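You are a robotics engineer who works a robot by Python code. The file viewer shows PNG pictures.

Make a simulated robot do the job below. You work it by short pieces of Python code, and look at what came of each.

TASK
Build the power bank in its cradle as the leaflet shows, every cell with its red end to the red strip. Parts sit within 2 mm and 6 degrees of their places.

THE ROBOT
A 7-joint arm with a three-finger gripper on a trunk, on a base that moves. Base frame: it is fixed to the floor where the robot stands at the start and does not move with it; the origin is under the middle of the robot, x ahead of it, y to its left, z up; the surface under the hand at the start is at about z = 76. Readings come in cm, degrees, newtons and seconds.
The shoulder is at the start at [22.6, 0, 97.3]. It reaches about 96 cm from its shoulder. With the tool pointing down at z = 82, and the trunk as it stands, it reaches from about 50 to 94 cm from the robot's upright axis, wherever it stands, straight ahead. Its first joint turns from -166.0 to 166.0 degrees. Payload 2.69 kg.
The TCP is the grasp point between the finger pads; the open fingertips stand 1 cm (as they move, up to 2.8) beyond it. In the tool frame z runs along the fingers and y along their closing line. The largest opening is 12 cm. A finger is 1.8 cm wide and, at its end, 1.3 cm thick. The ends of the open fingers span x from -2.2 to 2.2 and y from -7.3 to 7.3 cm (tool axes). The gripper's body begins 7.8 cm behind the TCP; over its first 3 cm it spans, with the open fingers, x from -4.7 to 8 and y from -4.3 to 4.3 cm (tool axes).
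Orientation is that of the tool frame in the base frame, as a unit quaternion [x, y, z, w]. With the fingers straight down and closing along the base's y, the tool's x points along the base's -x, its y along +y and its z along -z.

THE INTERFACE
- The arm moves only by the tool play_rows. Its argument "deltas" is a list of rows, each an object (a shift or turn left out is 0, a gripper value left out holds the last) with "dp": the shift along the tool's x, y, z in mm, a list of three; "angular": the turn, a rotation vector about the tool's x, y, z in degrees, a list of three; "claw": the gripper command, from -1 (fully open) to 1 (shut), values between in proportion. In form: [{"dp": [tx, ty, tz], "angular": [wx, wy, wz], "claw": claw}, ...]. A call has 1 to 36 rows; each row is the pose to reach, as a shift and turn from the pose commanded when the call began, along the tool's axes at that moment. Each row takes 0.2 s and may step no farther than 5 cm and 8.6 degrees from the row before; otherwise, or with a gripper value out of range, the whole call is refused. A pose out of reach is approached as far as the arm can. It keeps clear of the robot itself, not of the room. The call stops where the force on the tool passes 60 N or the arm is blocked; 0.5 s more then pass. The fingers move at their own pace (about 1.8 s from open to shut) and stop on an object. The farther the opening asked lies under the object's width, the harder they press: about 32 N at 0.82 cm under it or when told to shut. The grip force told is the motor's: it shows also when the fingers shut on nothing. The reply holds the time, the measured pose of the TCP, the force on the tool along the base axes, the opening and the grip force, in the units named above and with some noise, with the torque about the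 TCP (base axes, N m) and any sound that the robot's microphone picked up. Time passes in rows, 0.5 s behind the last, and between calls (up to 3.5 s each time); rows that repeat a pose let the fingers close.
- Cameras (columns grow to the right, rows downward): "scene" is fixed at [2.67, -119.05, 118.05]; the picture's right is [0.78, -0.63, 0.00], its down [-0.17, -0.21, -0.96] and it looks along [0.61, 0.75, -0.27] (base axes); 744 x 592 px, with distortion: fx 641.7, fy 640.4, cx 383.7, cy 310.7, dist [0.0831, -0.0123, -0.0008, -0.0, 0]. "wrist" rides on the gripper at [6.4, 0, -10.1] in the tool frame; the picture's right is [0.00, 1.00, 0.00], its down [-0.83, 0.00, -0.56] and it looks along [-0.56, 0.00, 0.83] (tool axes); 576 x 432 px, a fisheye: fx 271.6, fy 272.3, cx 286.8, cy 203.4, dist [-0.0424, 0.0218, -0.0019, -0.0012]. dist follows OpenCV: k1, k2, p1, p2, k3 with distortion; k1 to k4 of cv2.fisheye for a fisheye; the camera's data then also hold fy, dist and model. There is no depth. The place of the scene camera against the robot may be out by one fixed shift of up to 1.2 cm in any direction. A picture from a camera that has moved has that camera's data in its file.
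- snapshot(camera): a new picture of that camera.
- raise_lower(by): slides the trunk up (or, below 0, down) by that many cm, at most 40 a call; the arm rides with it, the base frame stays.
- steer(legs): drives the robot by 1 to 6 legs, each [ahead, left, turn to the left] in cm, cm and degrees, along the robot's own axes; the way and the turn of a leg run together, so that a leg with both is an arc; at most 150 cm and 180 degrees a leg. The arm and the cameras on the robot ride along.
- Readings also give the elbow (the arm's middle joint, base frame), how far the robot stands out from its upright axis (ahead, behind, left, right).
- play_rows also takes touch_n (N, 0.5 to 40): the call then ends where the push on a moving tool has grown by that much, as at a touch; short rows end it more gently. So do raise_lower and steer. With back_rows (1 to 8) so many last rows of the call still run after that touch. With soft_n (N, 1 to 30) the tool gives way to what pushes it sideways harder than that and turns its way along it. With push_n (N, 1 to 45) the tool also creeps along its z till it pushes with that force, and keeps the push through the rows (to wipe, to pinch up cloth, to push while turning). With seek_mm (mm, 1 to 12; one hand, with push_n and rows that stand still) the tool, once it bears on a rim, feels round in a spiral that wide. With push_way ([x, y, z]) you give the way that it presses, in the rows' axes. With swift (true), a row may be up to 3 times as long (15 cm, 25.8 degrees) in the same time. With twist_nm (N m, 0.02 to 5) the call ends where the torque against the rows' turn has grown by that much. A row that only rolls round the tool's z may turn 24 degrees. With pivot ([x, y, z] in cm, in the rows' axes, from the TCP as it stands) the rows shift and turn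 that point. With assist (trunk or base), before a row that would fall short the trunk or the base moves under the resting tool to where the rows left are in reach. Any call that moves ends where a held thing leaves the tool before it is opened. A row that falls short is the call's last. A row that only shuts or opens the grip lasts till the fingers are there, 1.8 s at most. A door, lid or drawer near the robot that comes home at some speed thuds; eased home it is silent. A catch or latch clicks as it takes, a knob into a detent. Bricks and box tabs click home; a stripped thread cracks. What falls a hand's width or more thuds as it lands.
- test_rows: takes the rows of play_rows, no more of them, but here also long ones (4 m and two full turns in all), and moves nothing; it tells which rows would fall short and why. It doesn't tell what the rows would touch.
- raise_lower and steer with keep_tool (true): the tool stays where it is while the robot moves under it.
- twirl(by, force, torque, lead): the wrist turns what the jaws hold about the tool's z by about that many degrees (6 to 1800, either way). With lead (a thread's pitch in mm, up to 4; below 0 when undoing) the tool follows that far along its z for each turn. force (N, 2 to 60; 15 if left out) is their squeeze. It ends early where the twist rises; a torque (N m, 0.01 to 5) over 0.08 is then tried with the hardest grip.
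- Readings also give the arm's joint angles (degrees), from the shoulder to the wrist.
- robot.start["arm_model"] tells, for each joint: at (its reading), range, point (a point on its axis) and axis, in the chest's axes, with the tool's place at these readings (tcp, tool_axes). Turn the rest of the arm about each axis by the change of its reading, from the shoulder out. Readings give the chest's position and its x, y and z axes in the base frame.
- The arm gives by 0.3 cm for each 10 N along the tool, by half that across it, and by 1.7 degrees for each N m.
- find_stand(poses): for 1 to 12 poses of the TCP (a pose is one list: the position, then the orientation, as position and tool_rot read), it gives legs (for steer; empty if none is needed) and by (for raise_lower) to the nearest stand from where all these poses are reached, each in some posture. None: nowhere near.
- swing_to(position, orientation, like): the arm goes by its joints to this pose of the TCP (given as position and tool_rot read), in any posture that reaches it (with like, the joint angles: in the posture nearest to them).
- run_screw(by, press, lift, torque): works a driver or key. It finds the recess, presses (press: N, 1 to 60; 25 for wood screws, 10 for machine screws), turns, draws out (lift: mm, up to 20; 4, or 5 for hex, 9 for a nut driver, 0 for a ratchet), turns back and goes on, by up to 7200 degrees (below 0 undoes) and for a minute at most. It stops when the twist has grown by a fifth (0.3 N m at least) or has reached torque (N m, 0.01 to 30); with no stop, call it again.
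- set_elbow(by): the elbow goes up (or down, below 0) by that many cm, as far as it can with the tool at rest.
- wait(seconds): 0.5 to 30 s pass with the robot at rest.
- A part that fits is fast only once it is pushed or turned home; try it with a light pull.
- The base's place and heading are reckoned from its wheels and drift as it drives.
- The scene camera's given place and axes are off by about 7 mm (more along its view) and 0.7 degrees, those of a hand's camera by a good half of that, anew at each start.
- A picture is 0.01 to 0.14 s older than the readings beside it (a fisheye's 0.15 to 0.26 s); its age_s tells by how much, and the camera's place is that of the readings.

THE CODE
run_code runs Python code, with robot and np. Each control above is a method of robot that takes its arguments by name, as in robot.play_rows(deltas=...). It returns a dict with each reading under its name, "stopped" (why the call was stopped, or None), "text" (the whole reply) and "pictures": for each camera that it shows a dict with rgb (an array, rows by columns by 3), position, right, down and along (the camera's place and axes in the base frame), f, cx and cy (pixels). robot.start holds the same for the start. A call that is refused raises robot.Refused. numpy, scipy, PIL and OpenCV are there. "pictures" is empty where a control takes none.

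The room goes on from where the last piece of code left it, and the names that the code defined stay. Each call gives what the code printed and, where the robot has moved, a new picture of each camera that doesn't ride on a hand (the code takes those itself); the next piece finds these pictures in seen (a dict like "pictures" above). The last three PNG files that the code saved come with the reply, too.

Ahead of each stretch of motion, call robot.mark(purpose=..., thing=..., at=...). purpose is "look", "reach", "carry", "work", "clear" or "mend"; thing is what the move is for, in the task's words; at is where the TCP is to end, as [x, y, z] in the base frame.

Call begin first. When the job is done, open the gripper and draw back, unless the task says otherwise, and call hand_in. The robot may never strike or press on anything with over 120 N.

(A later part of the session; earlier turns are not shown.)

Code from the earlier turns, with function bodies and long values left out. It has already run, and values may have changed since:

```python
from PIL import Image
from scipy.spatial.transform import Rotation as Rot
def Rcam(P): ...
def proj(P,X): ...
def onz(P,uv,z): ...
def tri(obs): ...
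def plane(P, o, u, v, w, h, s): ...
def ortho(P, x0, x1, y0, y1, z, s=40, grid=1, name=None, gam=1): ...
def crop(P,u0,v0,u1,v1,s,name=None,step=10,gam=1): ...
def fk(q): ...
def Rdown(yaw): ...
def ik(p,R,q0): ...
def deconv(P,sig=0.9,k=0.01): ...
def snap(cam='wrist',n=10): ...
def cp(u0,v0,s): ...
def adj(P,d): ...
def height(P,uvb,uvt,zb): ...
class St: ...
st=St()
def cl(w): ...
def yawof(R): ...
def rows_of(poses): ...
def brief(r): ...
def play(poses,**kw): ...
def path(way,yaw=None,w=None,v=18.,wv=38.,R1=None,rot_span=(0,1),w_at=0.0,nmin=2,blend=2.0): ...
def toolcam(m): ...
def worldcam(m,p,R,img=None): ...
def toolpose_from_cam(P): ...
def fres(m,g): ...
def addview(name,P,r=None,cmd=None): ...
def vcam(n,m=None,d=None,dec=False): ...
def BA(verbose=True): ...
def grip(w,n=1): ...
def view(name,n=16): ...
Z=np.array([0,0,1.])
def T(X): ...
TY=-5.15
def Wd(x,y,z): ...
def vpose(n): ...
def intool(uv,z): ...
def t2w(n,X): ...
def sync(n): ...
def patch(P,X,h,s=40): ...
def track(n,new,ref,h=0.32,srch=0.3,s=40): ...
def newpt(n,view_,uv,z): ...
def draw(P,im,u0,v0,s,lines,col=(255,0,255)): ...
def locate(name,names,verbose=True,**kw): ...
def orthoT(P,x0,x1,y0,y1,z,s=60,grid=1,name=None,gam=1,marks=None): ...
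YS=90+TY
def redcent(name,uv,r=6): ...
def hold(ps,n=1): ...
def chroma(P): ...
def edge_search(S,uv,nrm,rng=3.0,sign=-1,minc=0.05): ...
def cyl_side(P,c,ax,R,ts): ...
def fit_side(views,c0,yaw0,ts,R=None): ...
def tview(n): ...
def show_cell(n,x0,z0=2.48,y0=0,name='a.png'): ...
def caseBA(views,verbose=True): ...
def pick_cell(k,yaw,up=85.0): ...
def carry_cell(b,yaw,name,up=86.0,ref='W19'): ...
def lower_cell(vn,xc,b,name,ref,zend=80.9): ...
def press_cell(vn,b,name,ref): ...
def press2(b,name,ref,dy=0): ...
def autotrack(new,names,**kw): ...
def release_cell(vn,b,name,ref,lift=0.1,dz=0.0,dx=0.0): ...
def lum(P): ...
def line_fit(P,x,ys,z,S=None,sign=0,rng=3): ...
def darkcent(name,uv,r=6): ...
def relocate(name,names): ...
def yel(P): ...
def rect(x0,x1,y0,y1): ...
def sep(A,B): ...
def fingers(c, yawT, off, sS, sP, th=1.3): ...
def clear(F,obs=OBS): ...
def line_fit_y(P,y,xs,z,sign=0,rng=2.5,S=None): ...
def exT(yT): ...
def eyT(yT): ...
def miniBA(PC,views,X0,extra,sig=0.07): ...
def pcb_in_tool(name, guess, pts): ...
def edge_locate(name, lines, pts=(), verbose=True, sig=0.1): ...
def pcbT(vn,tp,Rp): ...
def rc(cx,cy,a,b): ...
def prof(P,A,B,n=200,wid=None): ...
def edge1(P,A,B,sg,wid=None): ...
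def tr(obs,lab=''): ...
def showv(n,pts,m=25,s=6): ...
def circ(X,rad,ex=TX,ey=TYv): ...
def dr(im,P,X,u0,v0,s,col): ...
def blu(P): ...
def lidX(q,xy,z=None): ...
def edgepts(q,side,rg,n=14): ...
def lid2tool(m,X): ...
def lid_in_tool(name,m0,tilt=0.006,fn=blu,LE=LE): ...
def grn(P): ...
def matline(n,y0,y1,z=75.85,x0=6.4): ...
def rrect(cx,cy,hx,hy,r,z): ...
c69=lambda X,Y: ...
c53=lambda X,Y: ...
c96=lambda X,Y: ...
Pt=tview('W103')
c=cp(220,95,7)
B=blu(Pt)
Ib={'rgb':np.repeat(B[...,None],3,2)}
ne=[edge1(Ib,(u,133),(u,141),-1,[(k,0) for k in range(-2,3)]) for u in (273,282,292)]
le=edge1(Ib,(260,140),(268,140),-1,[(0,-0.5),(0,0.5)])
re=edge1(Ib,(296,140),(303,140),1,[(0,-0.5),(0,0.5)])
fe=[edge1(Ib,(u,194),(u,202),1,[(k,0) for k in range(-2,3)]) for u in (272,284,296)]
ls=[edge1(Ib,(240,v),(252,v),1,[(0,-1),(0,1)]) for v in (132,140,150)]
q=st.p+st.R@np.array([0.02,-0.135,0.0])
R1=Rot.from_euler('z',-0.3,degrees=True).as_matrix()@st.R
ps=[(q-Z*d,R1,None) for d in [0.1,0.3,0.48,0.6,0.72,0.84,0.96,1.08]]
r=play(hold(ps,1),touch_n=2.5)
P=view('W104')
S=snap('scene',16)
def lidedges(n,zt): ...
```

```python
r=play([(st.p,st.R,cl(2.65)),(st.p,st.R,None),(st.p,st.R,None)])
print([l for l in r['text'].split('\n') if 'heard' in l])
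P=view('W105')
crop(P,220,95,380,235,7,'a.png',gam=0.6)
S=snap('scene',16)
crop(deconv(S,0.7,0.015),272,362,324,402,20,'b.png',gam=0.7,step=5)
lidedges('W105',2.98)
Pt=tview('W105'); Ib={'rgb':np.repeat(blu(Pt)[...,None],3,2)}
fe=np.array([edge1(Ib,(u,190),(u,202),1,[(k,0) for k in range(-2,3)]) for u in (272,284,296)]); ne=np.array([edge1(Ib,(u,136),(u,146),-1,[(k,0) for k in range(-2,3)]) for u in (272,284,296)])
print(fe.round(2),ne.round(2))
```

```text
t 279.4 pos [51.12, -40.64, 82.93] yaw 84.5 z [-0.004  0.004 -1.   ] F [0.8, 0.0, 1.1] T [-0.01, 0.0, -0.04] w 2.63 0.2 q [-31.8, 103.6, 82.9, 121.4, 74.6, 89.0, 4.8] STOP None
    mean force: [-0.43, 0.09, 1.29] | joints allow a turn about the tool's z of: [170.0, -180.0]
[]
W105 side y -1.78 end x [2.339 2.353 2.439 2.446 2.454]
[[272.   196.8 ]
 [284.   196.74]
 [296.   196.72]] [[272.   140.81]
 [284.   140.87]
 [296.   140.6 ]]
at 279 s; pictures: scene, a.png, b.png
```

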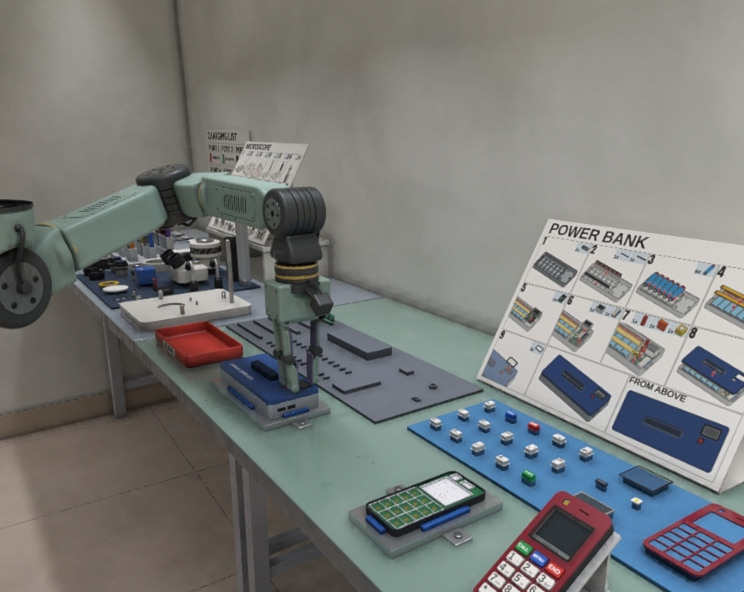

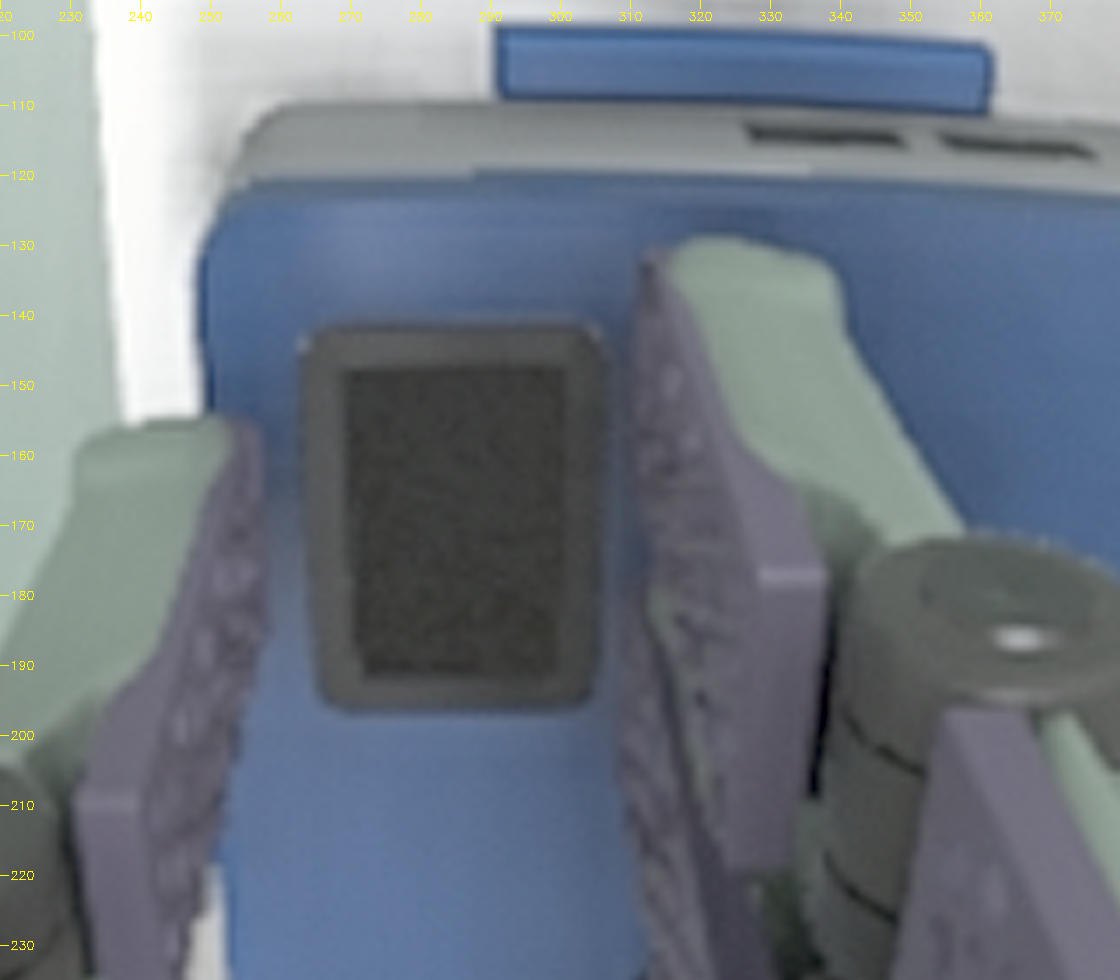

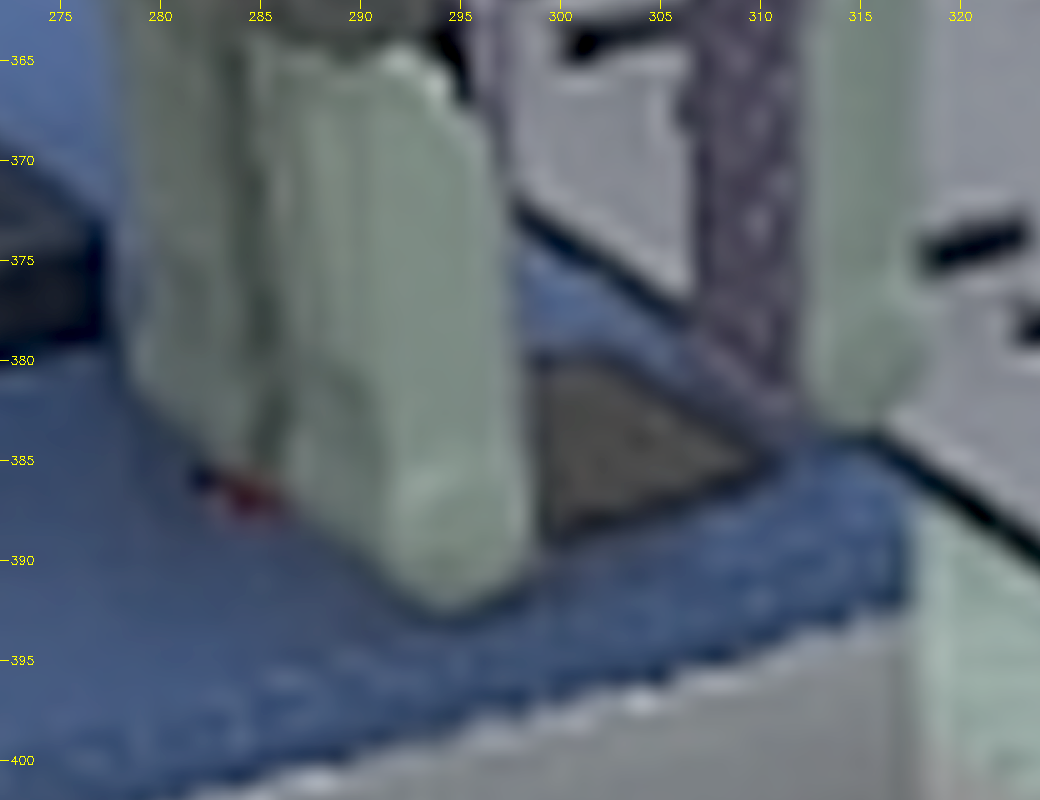

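```python
sync('W105'); p0=T(st.p)[0]; print(p0)
x1=p0[0]-0.05+1.96; y1=p0[1]+0.0
robot.mark(purpose='work',thing='window',at=list(map(float,Wd(x1,y1,83.0))))
ps=path([Wd(p0[0],p0[1],83.8),Wd(x1,y1,83.8),Wd(x1,y1,83.35)],yaw=YS,v=4,blend=0.3)
ps+=[(Wd(x1,y1,z),Rdown(YS),None) for z in np.arange(83.2,82.15,-0.12)]
r=play(hold(ps,1),touch_n=15)
print(T(np.array(r['position'])),r['stopped'],[l for l in r['text'].split('\n') if 'heard' in l])
P=view('W106')
crop(P,240,95,400,235,7,'a.png',gam=0.6)
S=snap('scene',16)
crop(deconv(S,0.7,0.015),272,362,324,402,20,'b.png',gam=0.7,step=5);
```

```text
[ 0.154 -4.224 82.925]
t 283.1 pos [53.03, -40.9, 83.03] yaw 84.6 z [-0.006  0.    -1.   ] F [0.4, -0.1, 2.8] T [-0.04, 0.05, 0.03] w 2.63 0.1 q [-31.1, 103.3, 83.6, 117.8, 74.9, 89.4, 7.8] STOP stopped in row 15: the force on the tool changed by as much as was asked; the commanded pose now lies on the row's line, as far along as the tool got
    joints allow a turn about the tool's z of: [160.0, -180.0] | heard: snap | stopped in row 15: the force on the tool changed by as much as was asked; the commanded pose now lies on the row's line, as far along as the tool got
[[ 2.042 -4.268 83.03 ]] stopped in row 15: the force on the tool changed by as much as was asked; the commanded pose now lies on the row's line, as far along as the tool got ['heard: snap']
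at 283 s; pictures: scene, a.png, b.png
```

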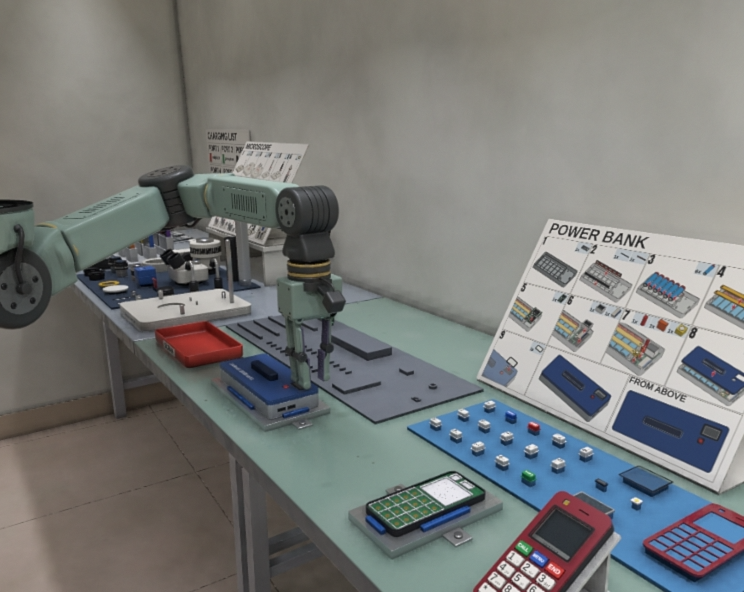

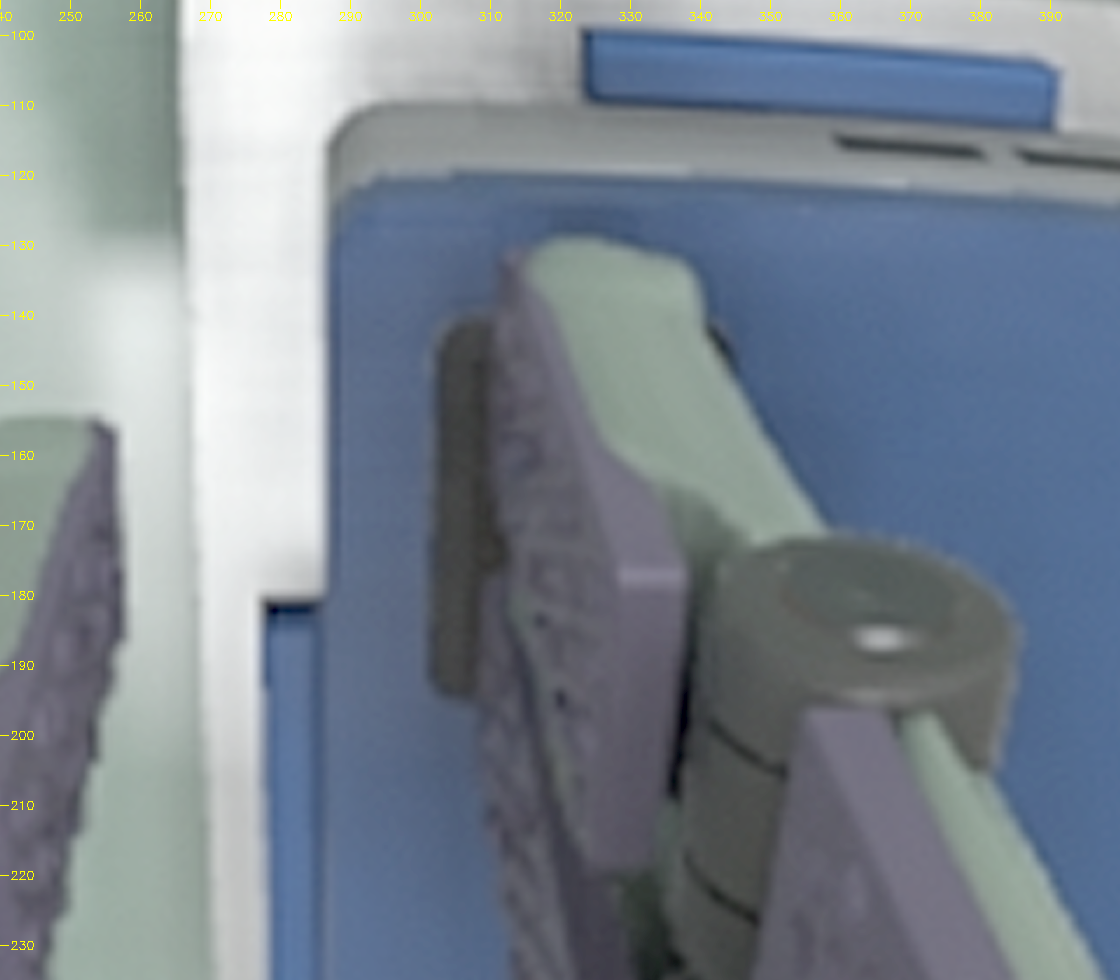

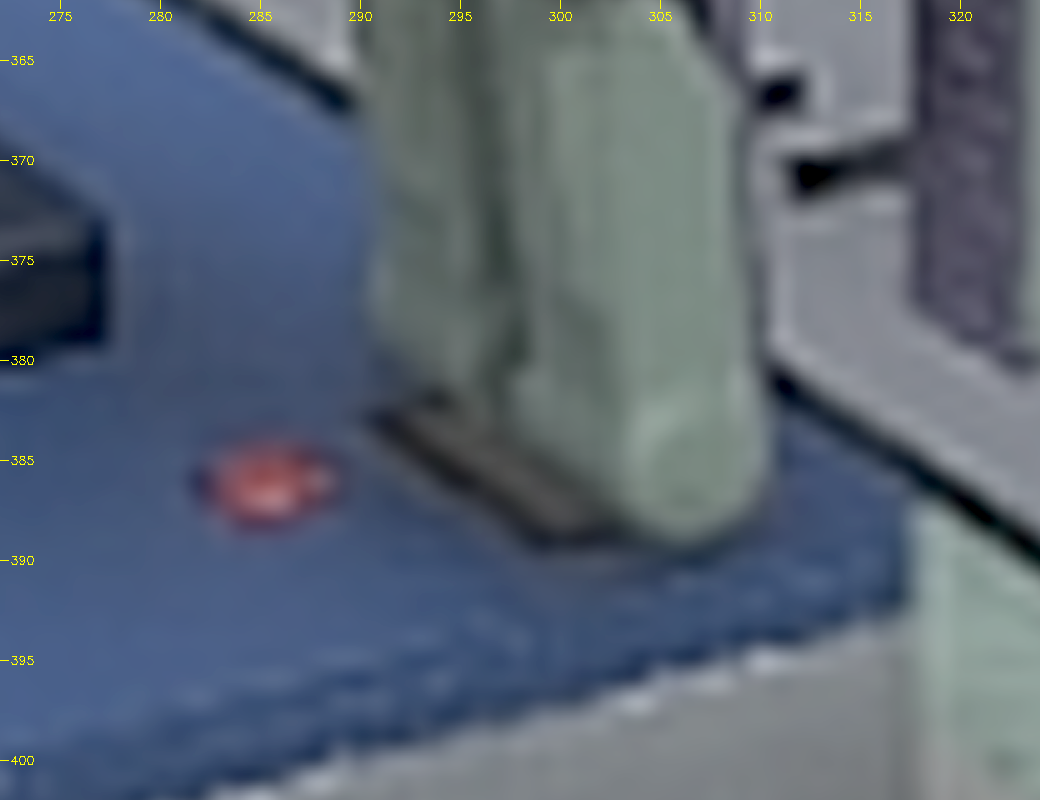

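```python
p0=T(st.p)[0]
tgt=Wd(p0[0],p0[1],97.0)
robot.mark(purpose='clear',thing='power bank',at=list(map(float,tgt)))
ps=path([tgt],yaw=YS,w=12,w_at=0.15,v=10)
r=play(hold(ps,3))
P=view('W107')
Image.fromarray(P['rgb']).resize((1152,864),Image.BICUBIC).save('a.png')
S=snap('scene',16)
crop(deconv(S,0.7,0.015),205,340,335,432,9,'b.png',gam=0.85,step=0)
S0=robot.start['pictures']['scene']['rgb']
Image.fromarray(np.vstack([S0[200:],S['rgb'][200:]])).resize((1116,1176),Image.BICUBIC).save('c.png')
```

```text
t 285.6 pos [53.22, -40.85, 96.76] yaw 84.7 z [-0.007 -0.001 -1.   ] F [-0.9, -0.6, -0.3] T [0.01, -0.01, -0.03] w 11.96 0.0 q [-30.6, 112.6, 70.3, 107.8, 61.7, 100.4, 11.4] STOP None
    mean force: [0.05, -0.27, -0.14] | joints allow a turn about the tool's z of: [160.0, -190.0]
at 286 s; pictures: scene, a.png, b.png, c.png
```

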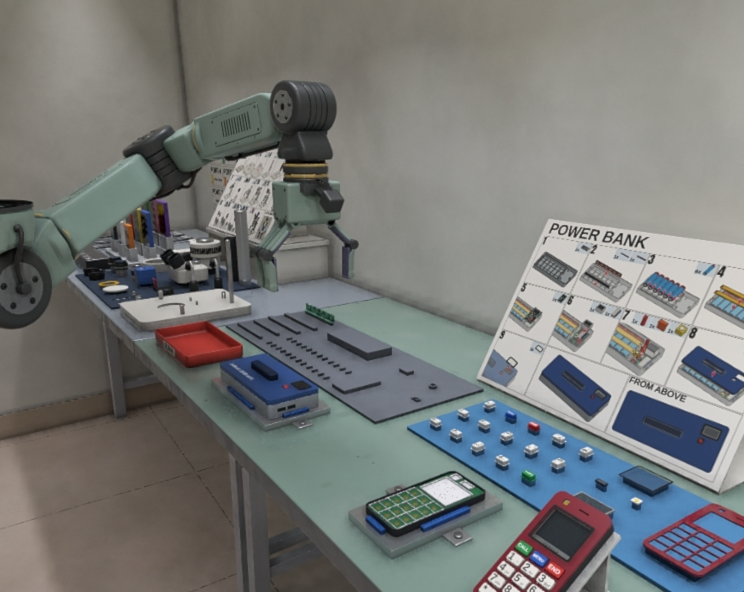

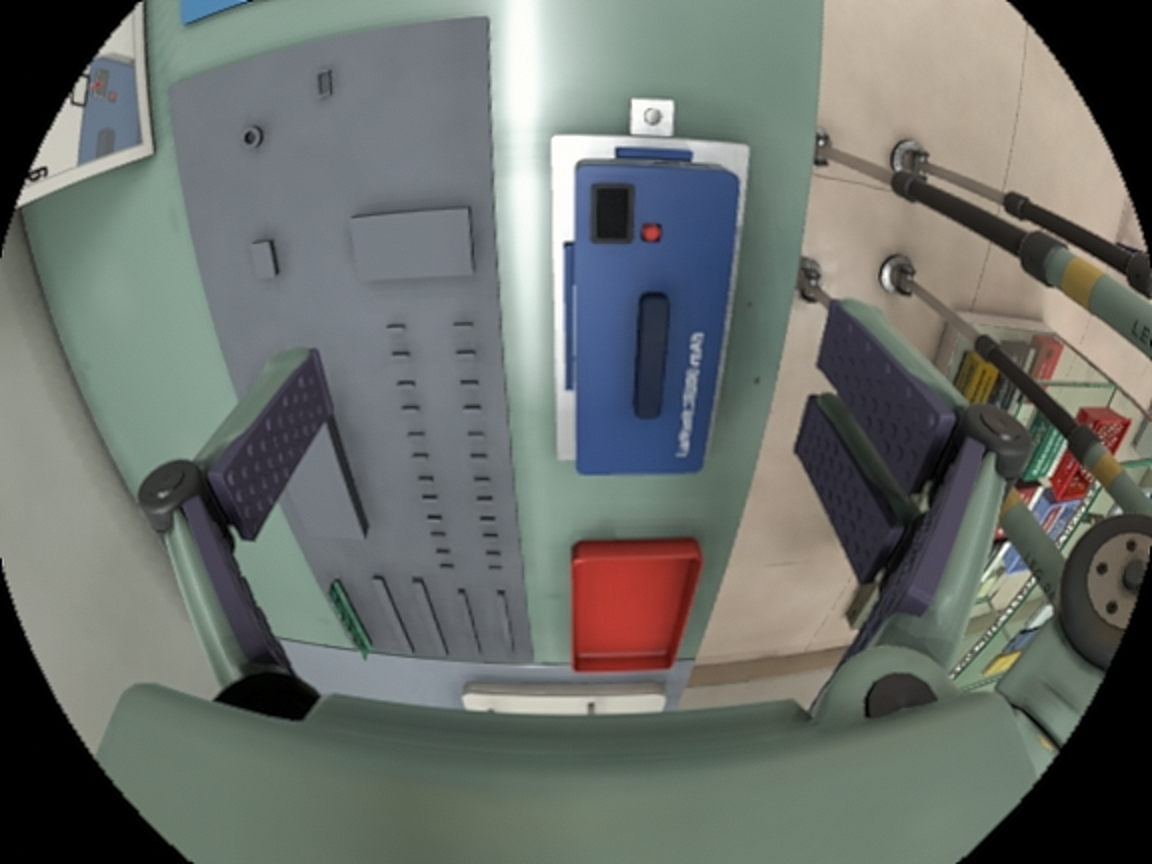

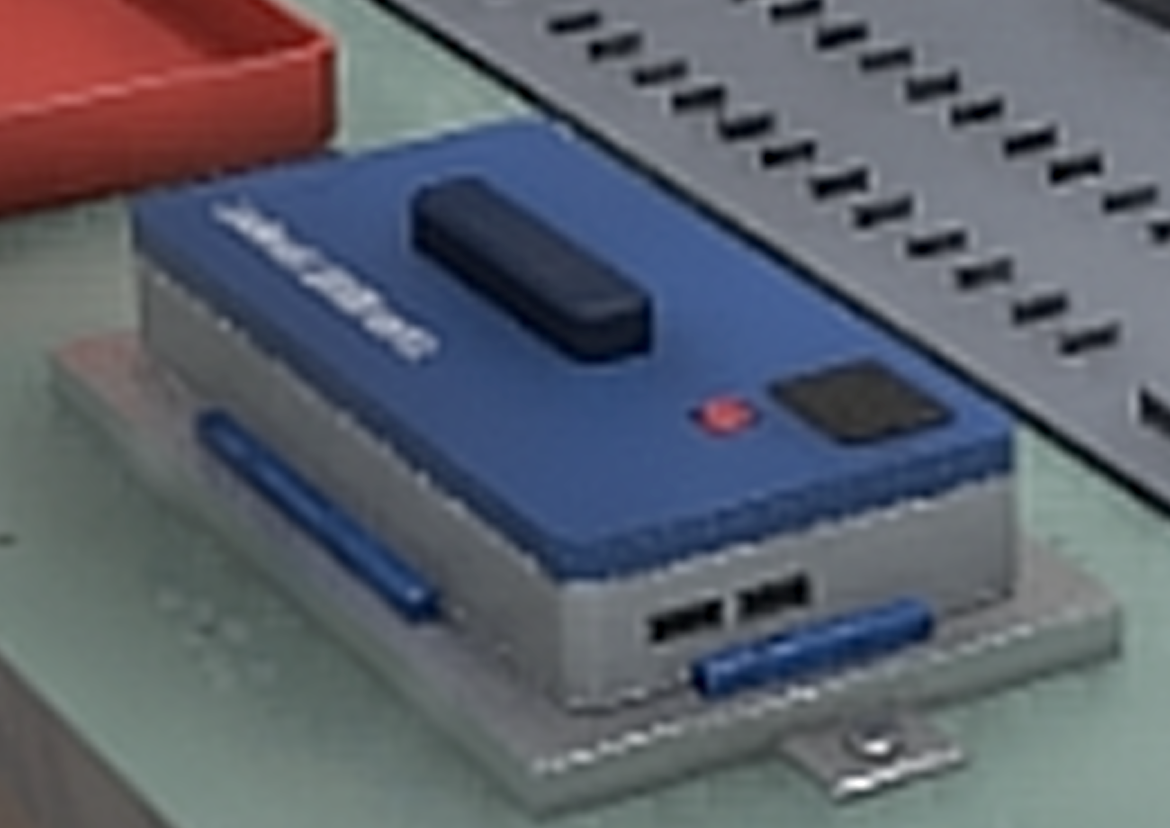

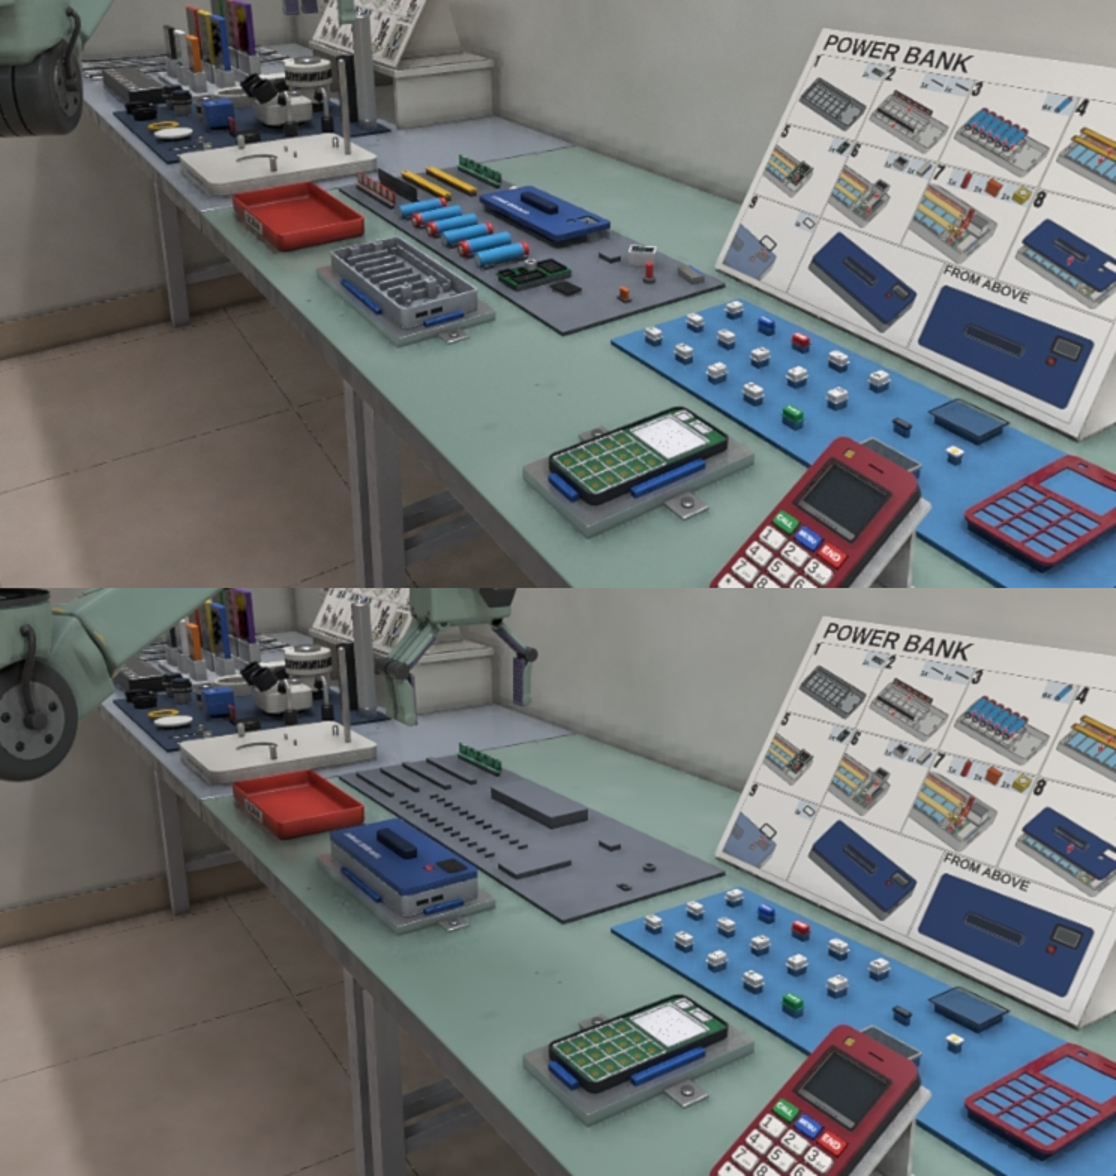

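Request:
hand_in()

```text
Handed in.
```

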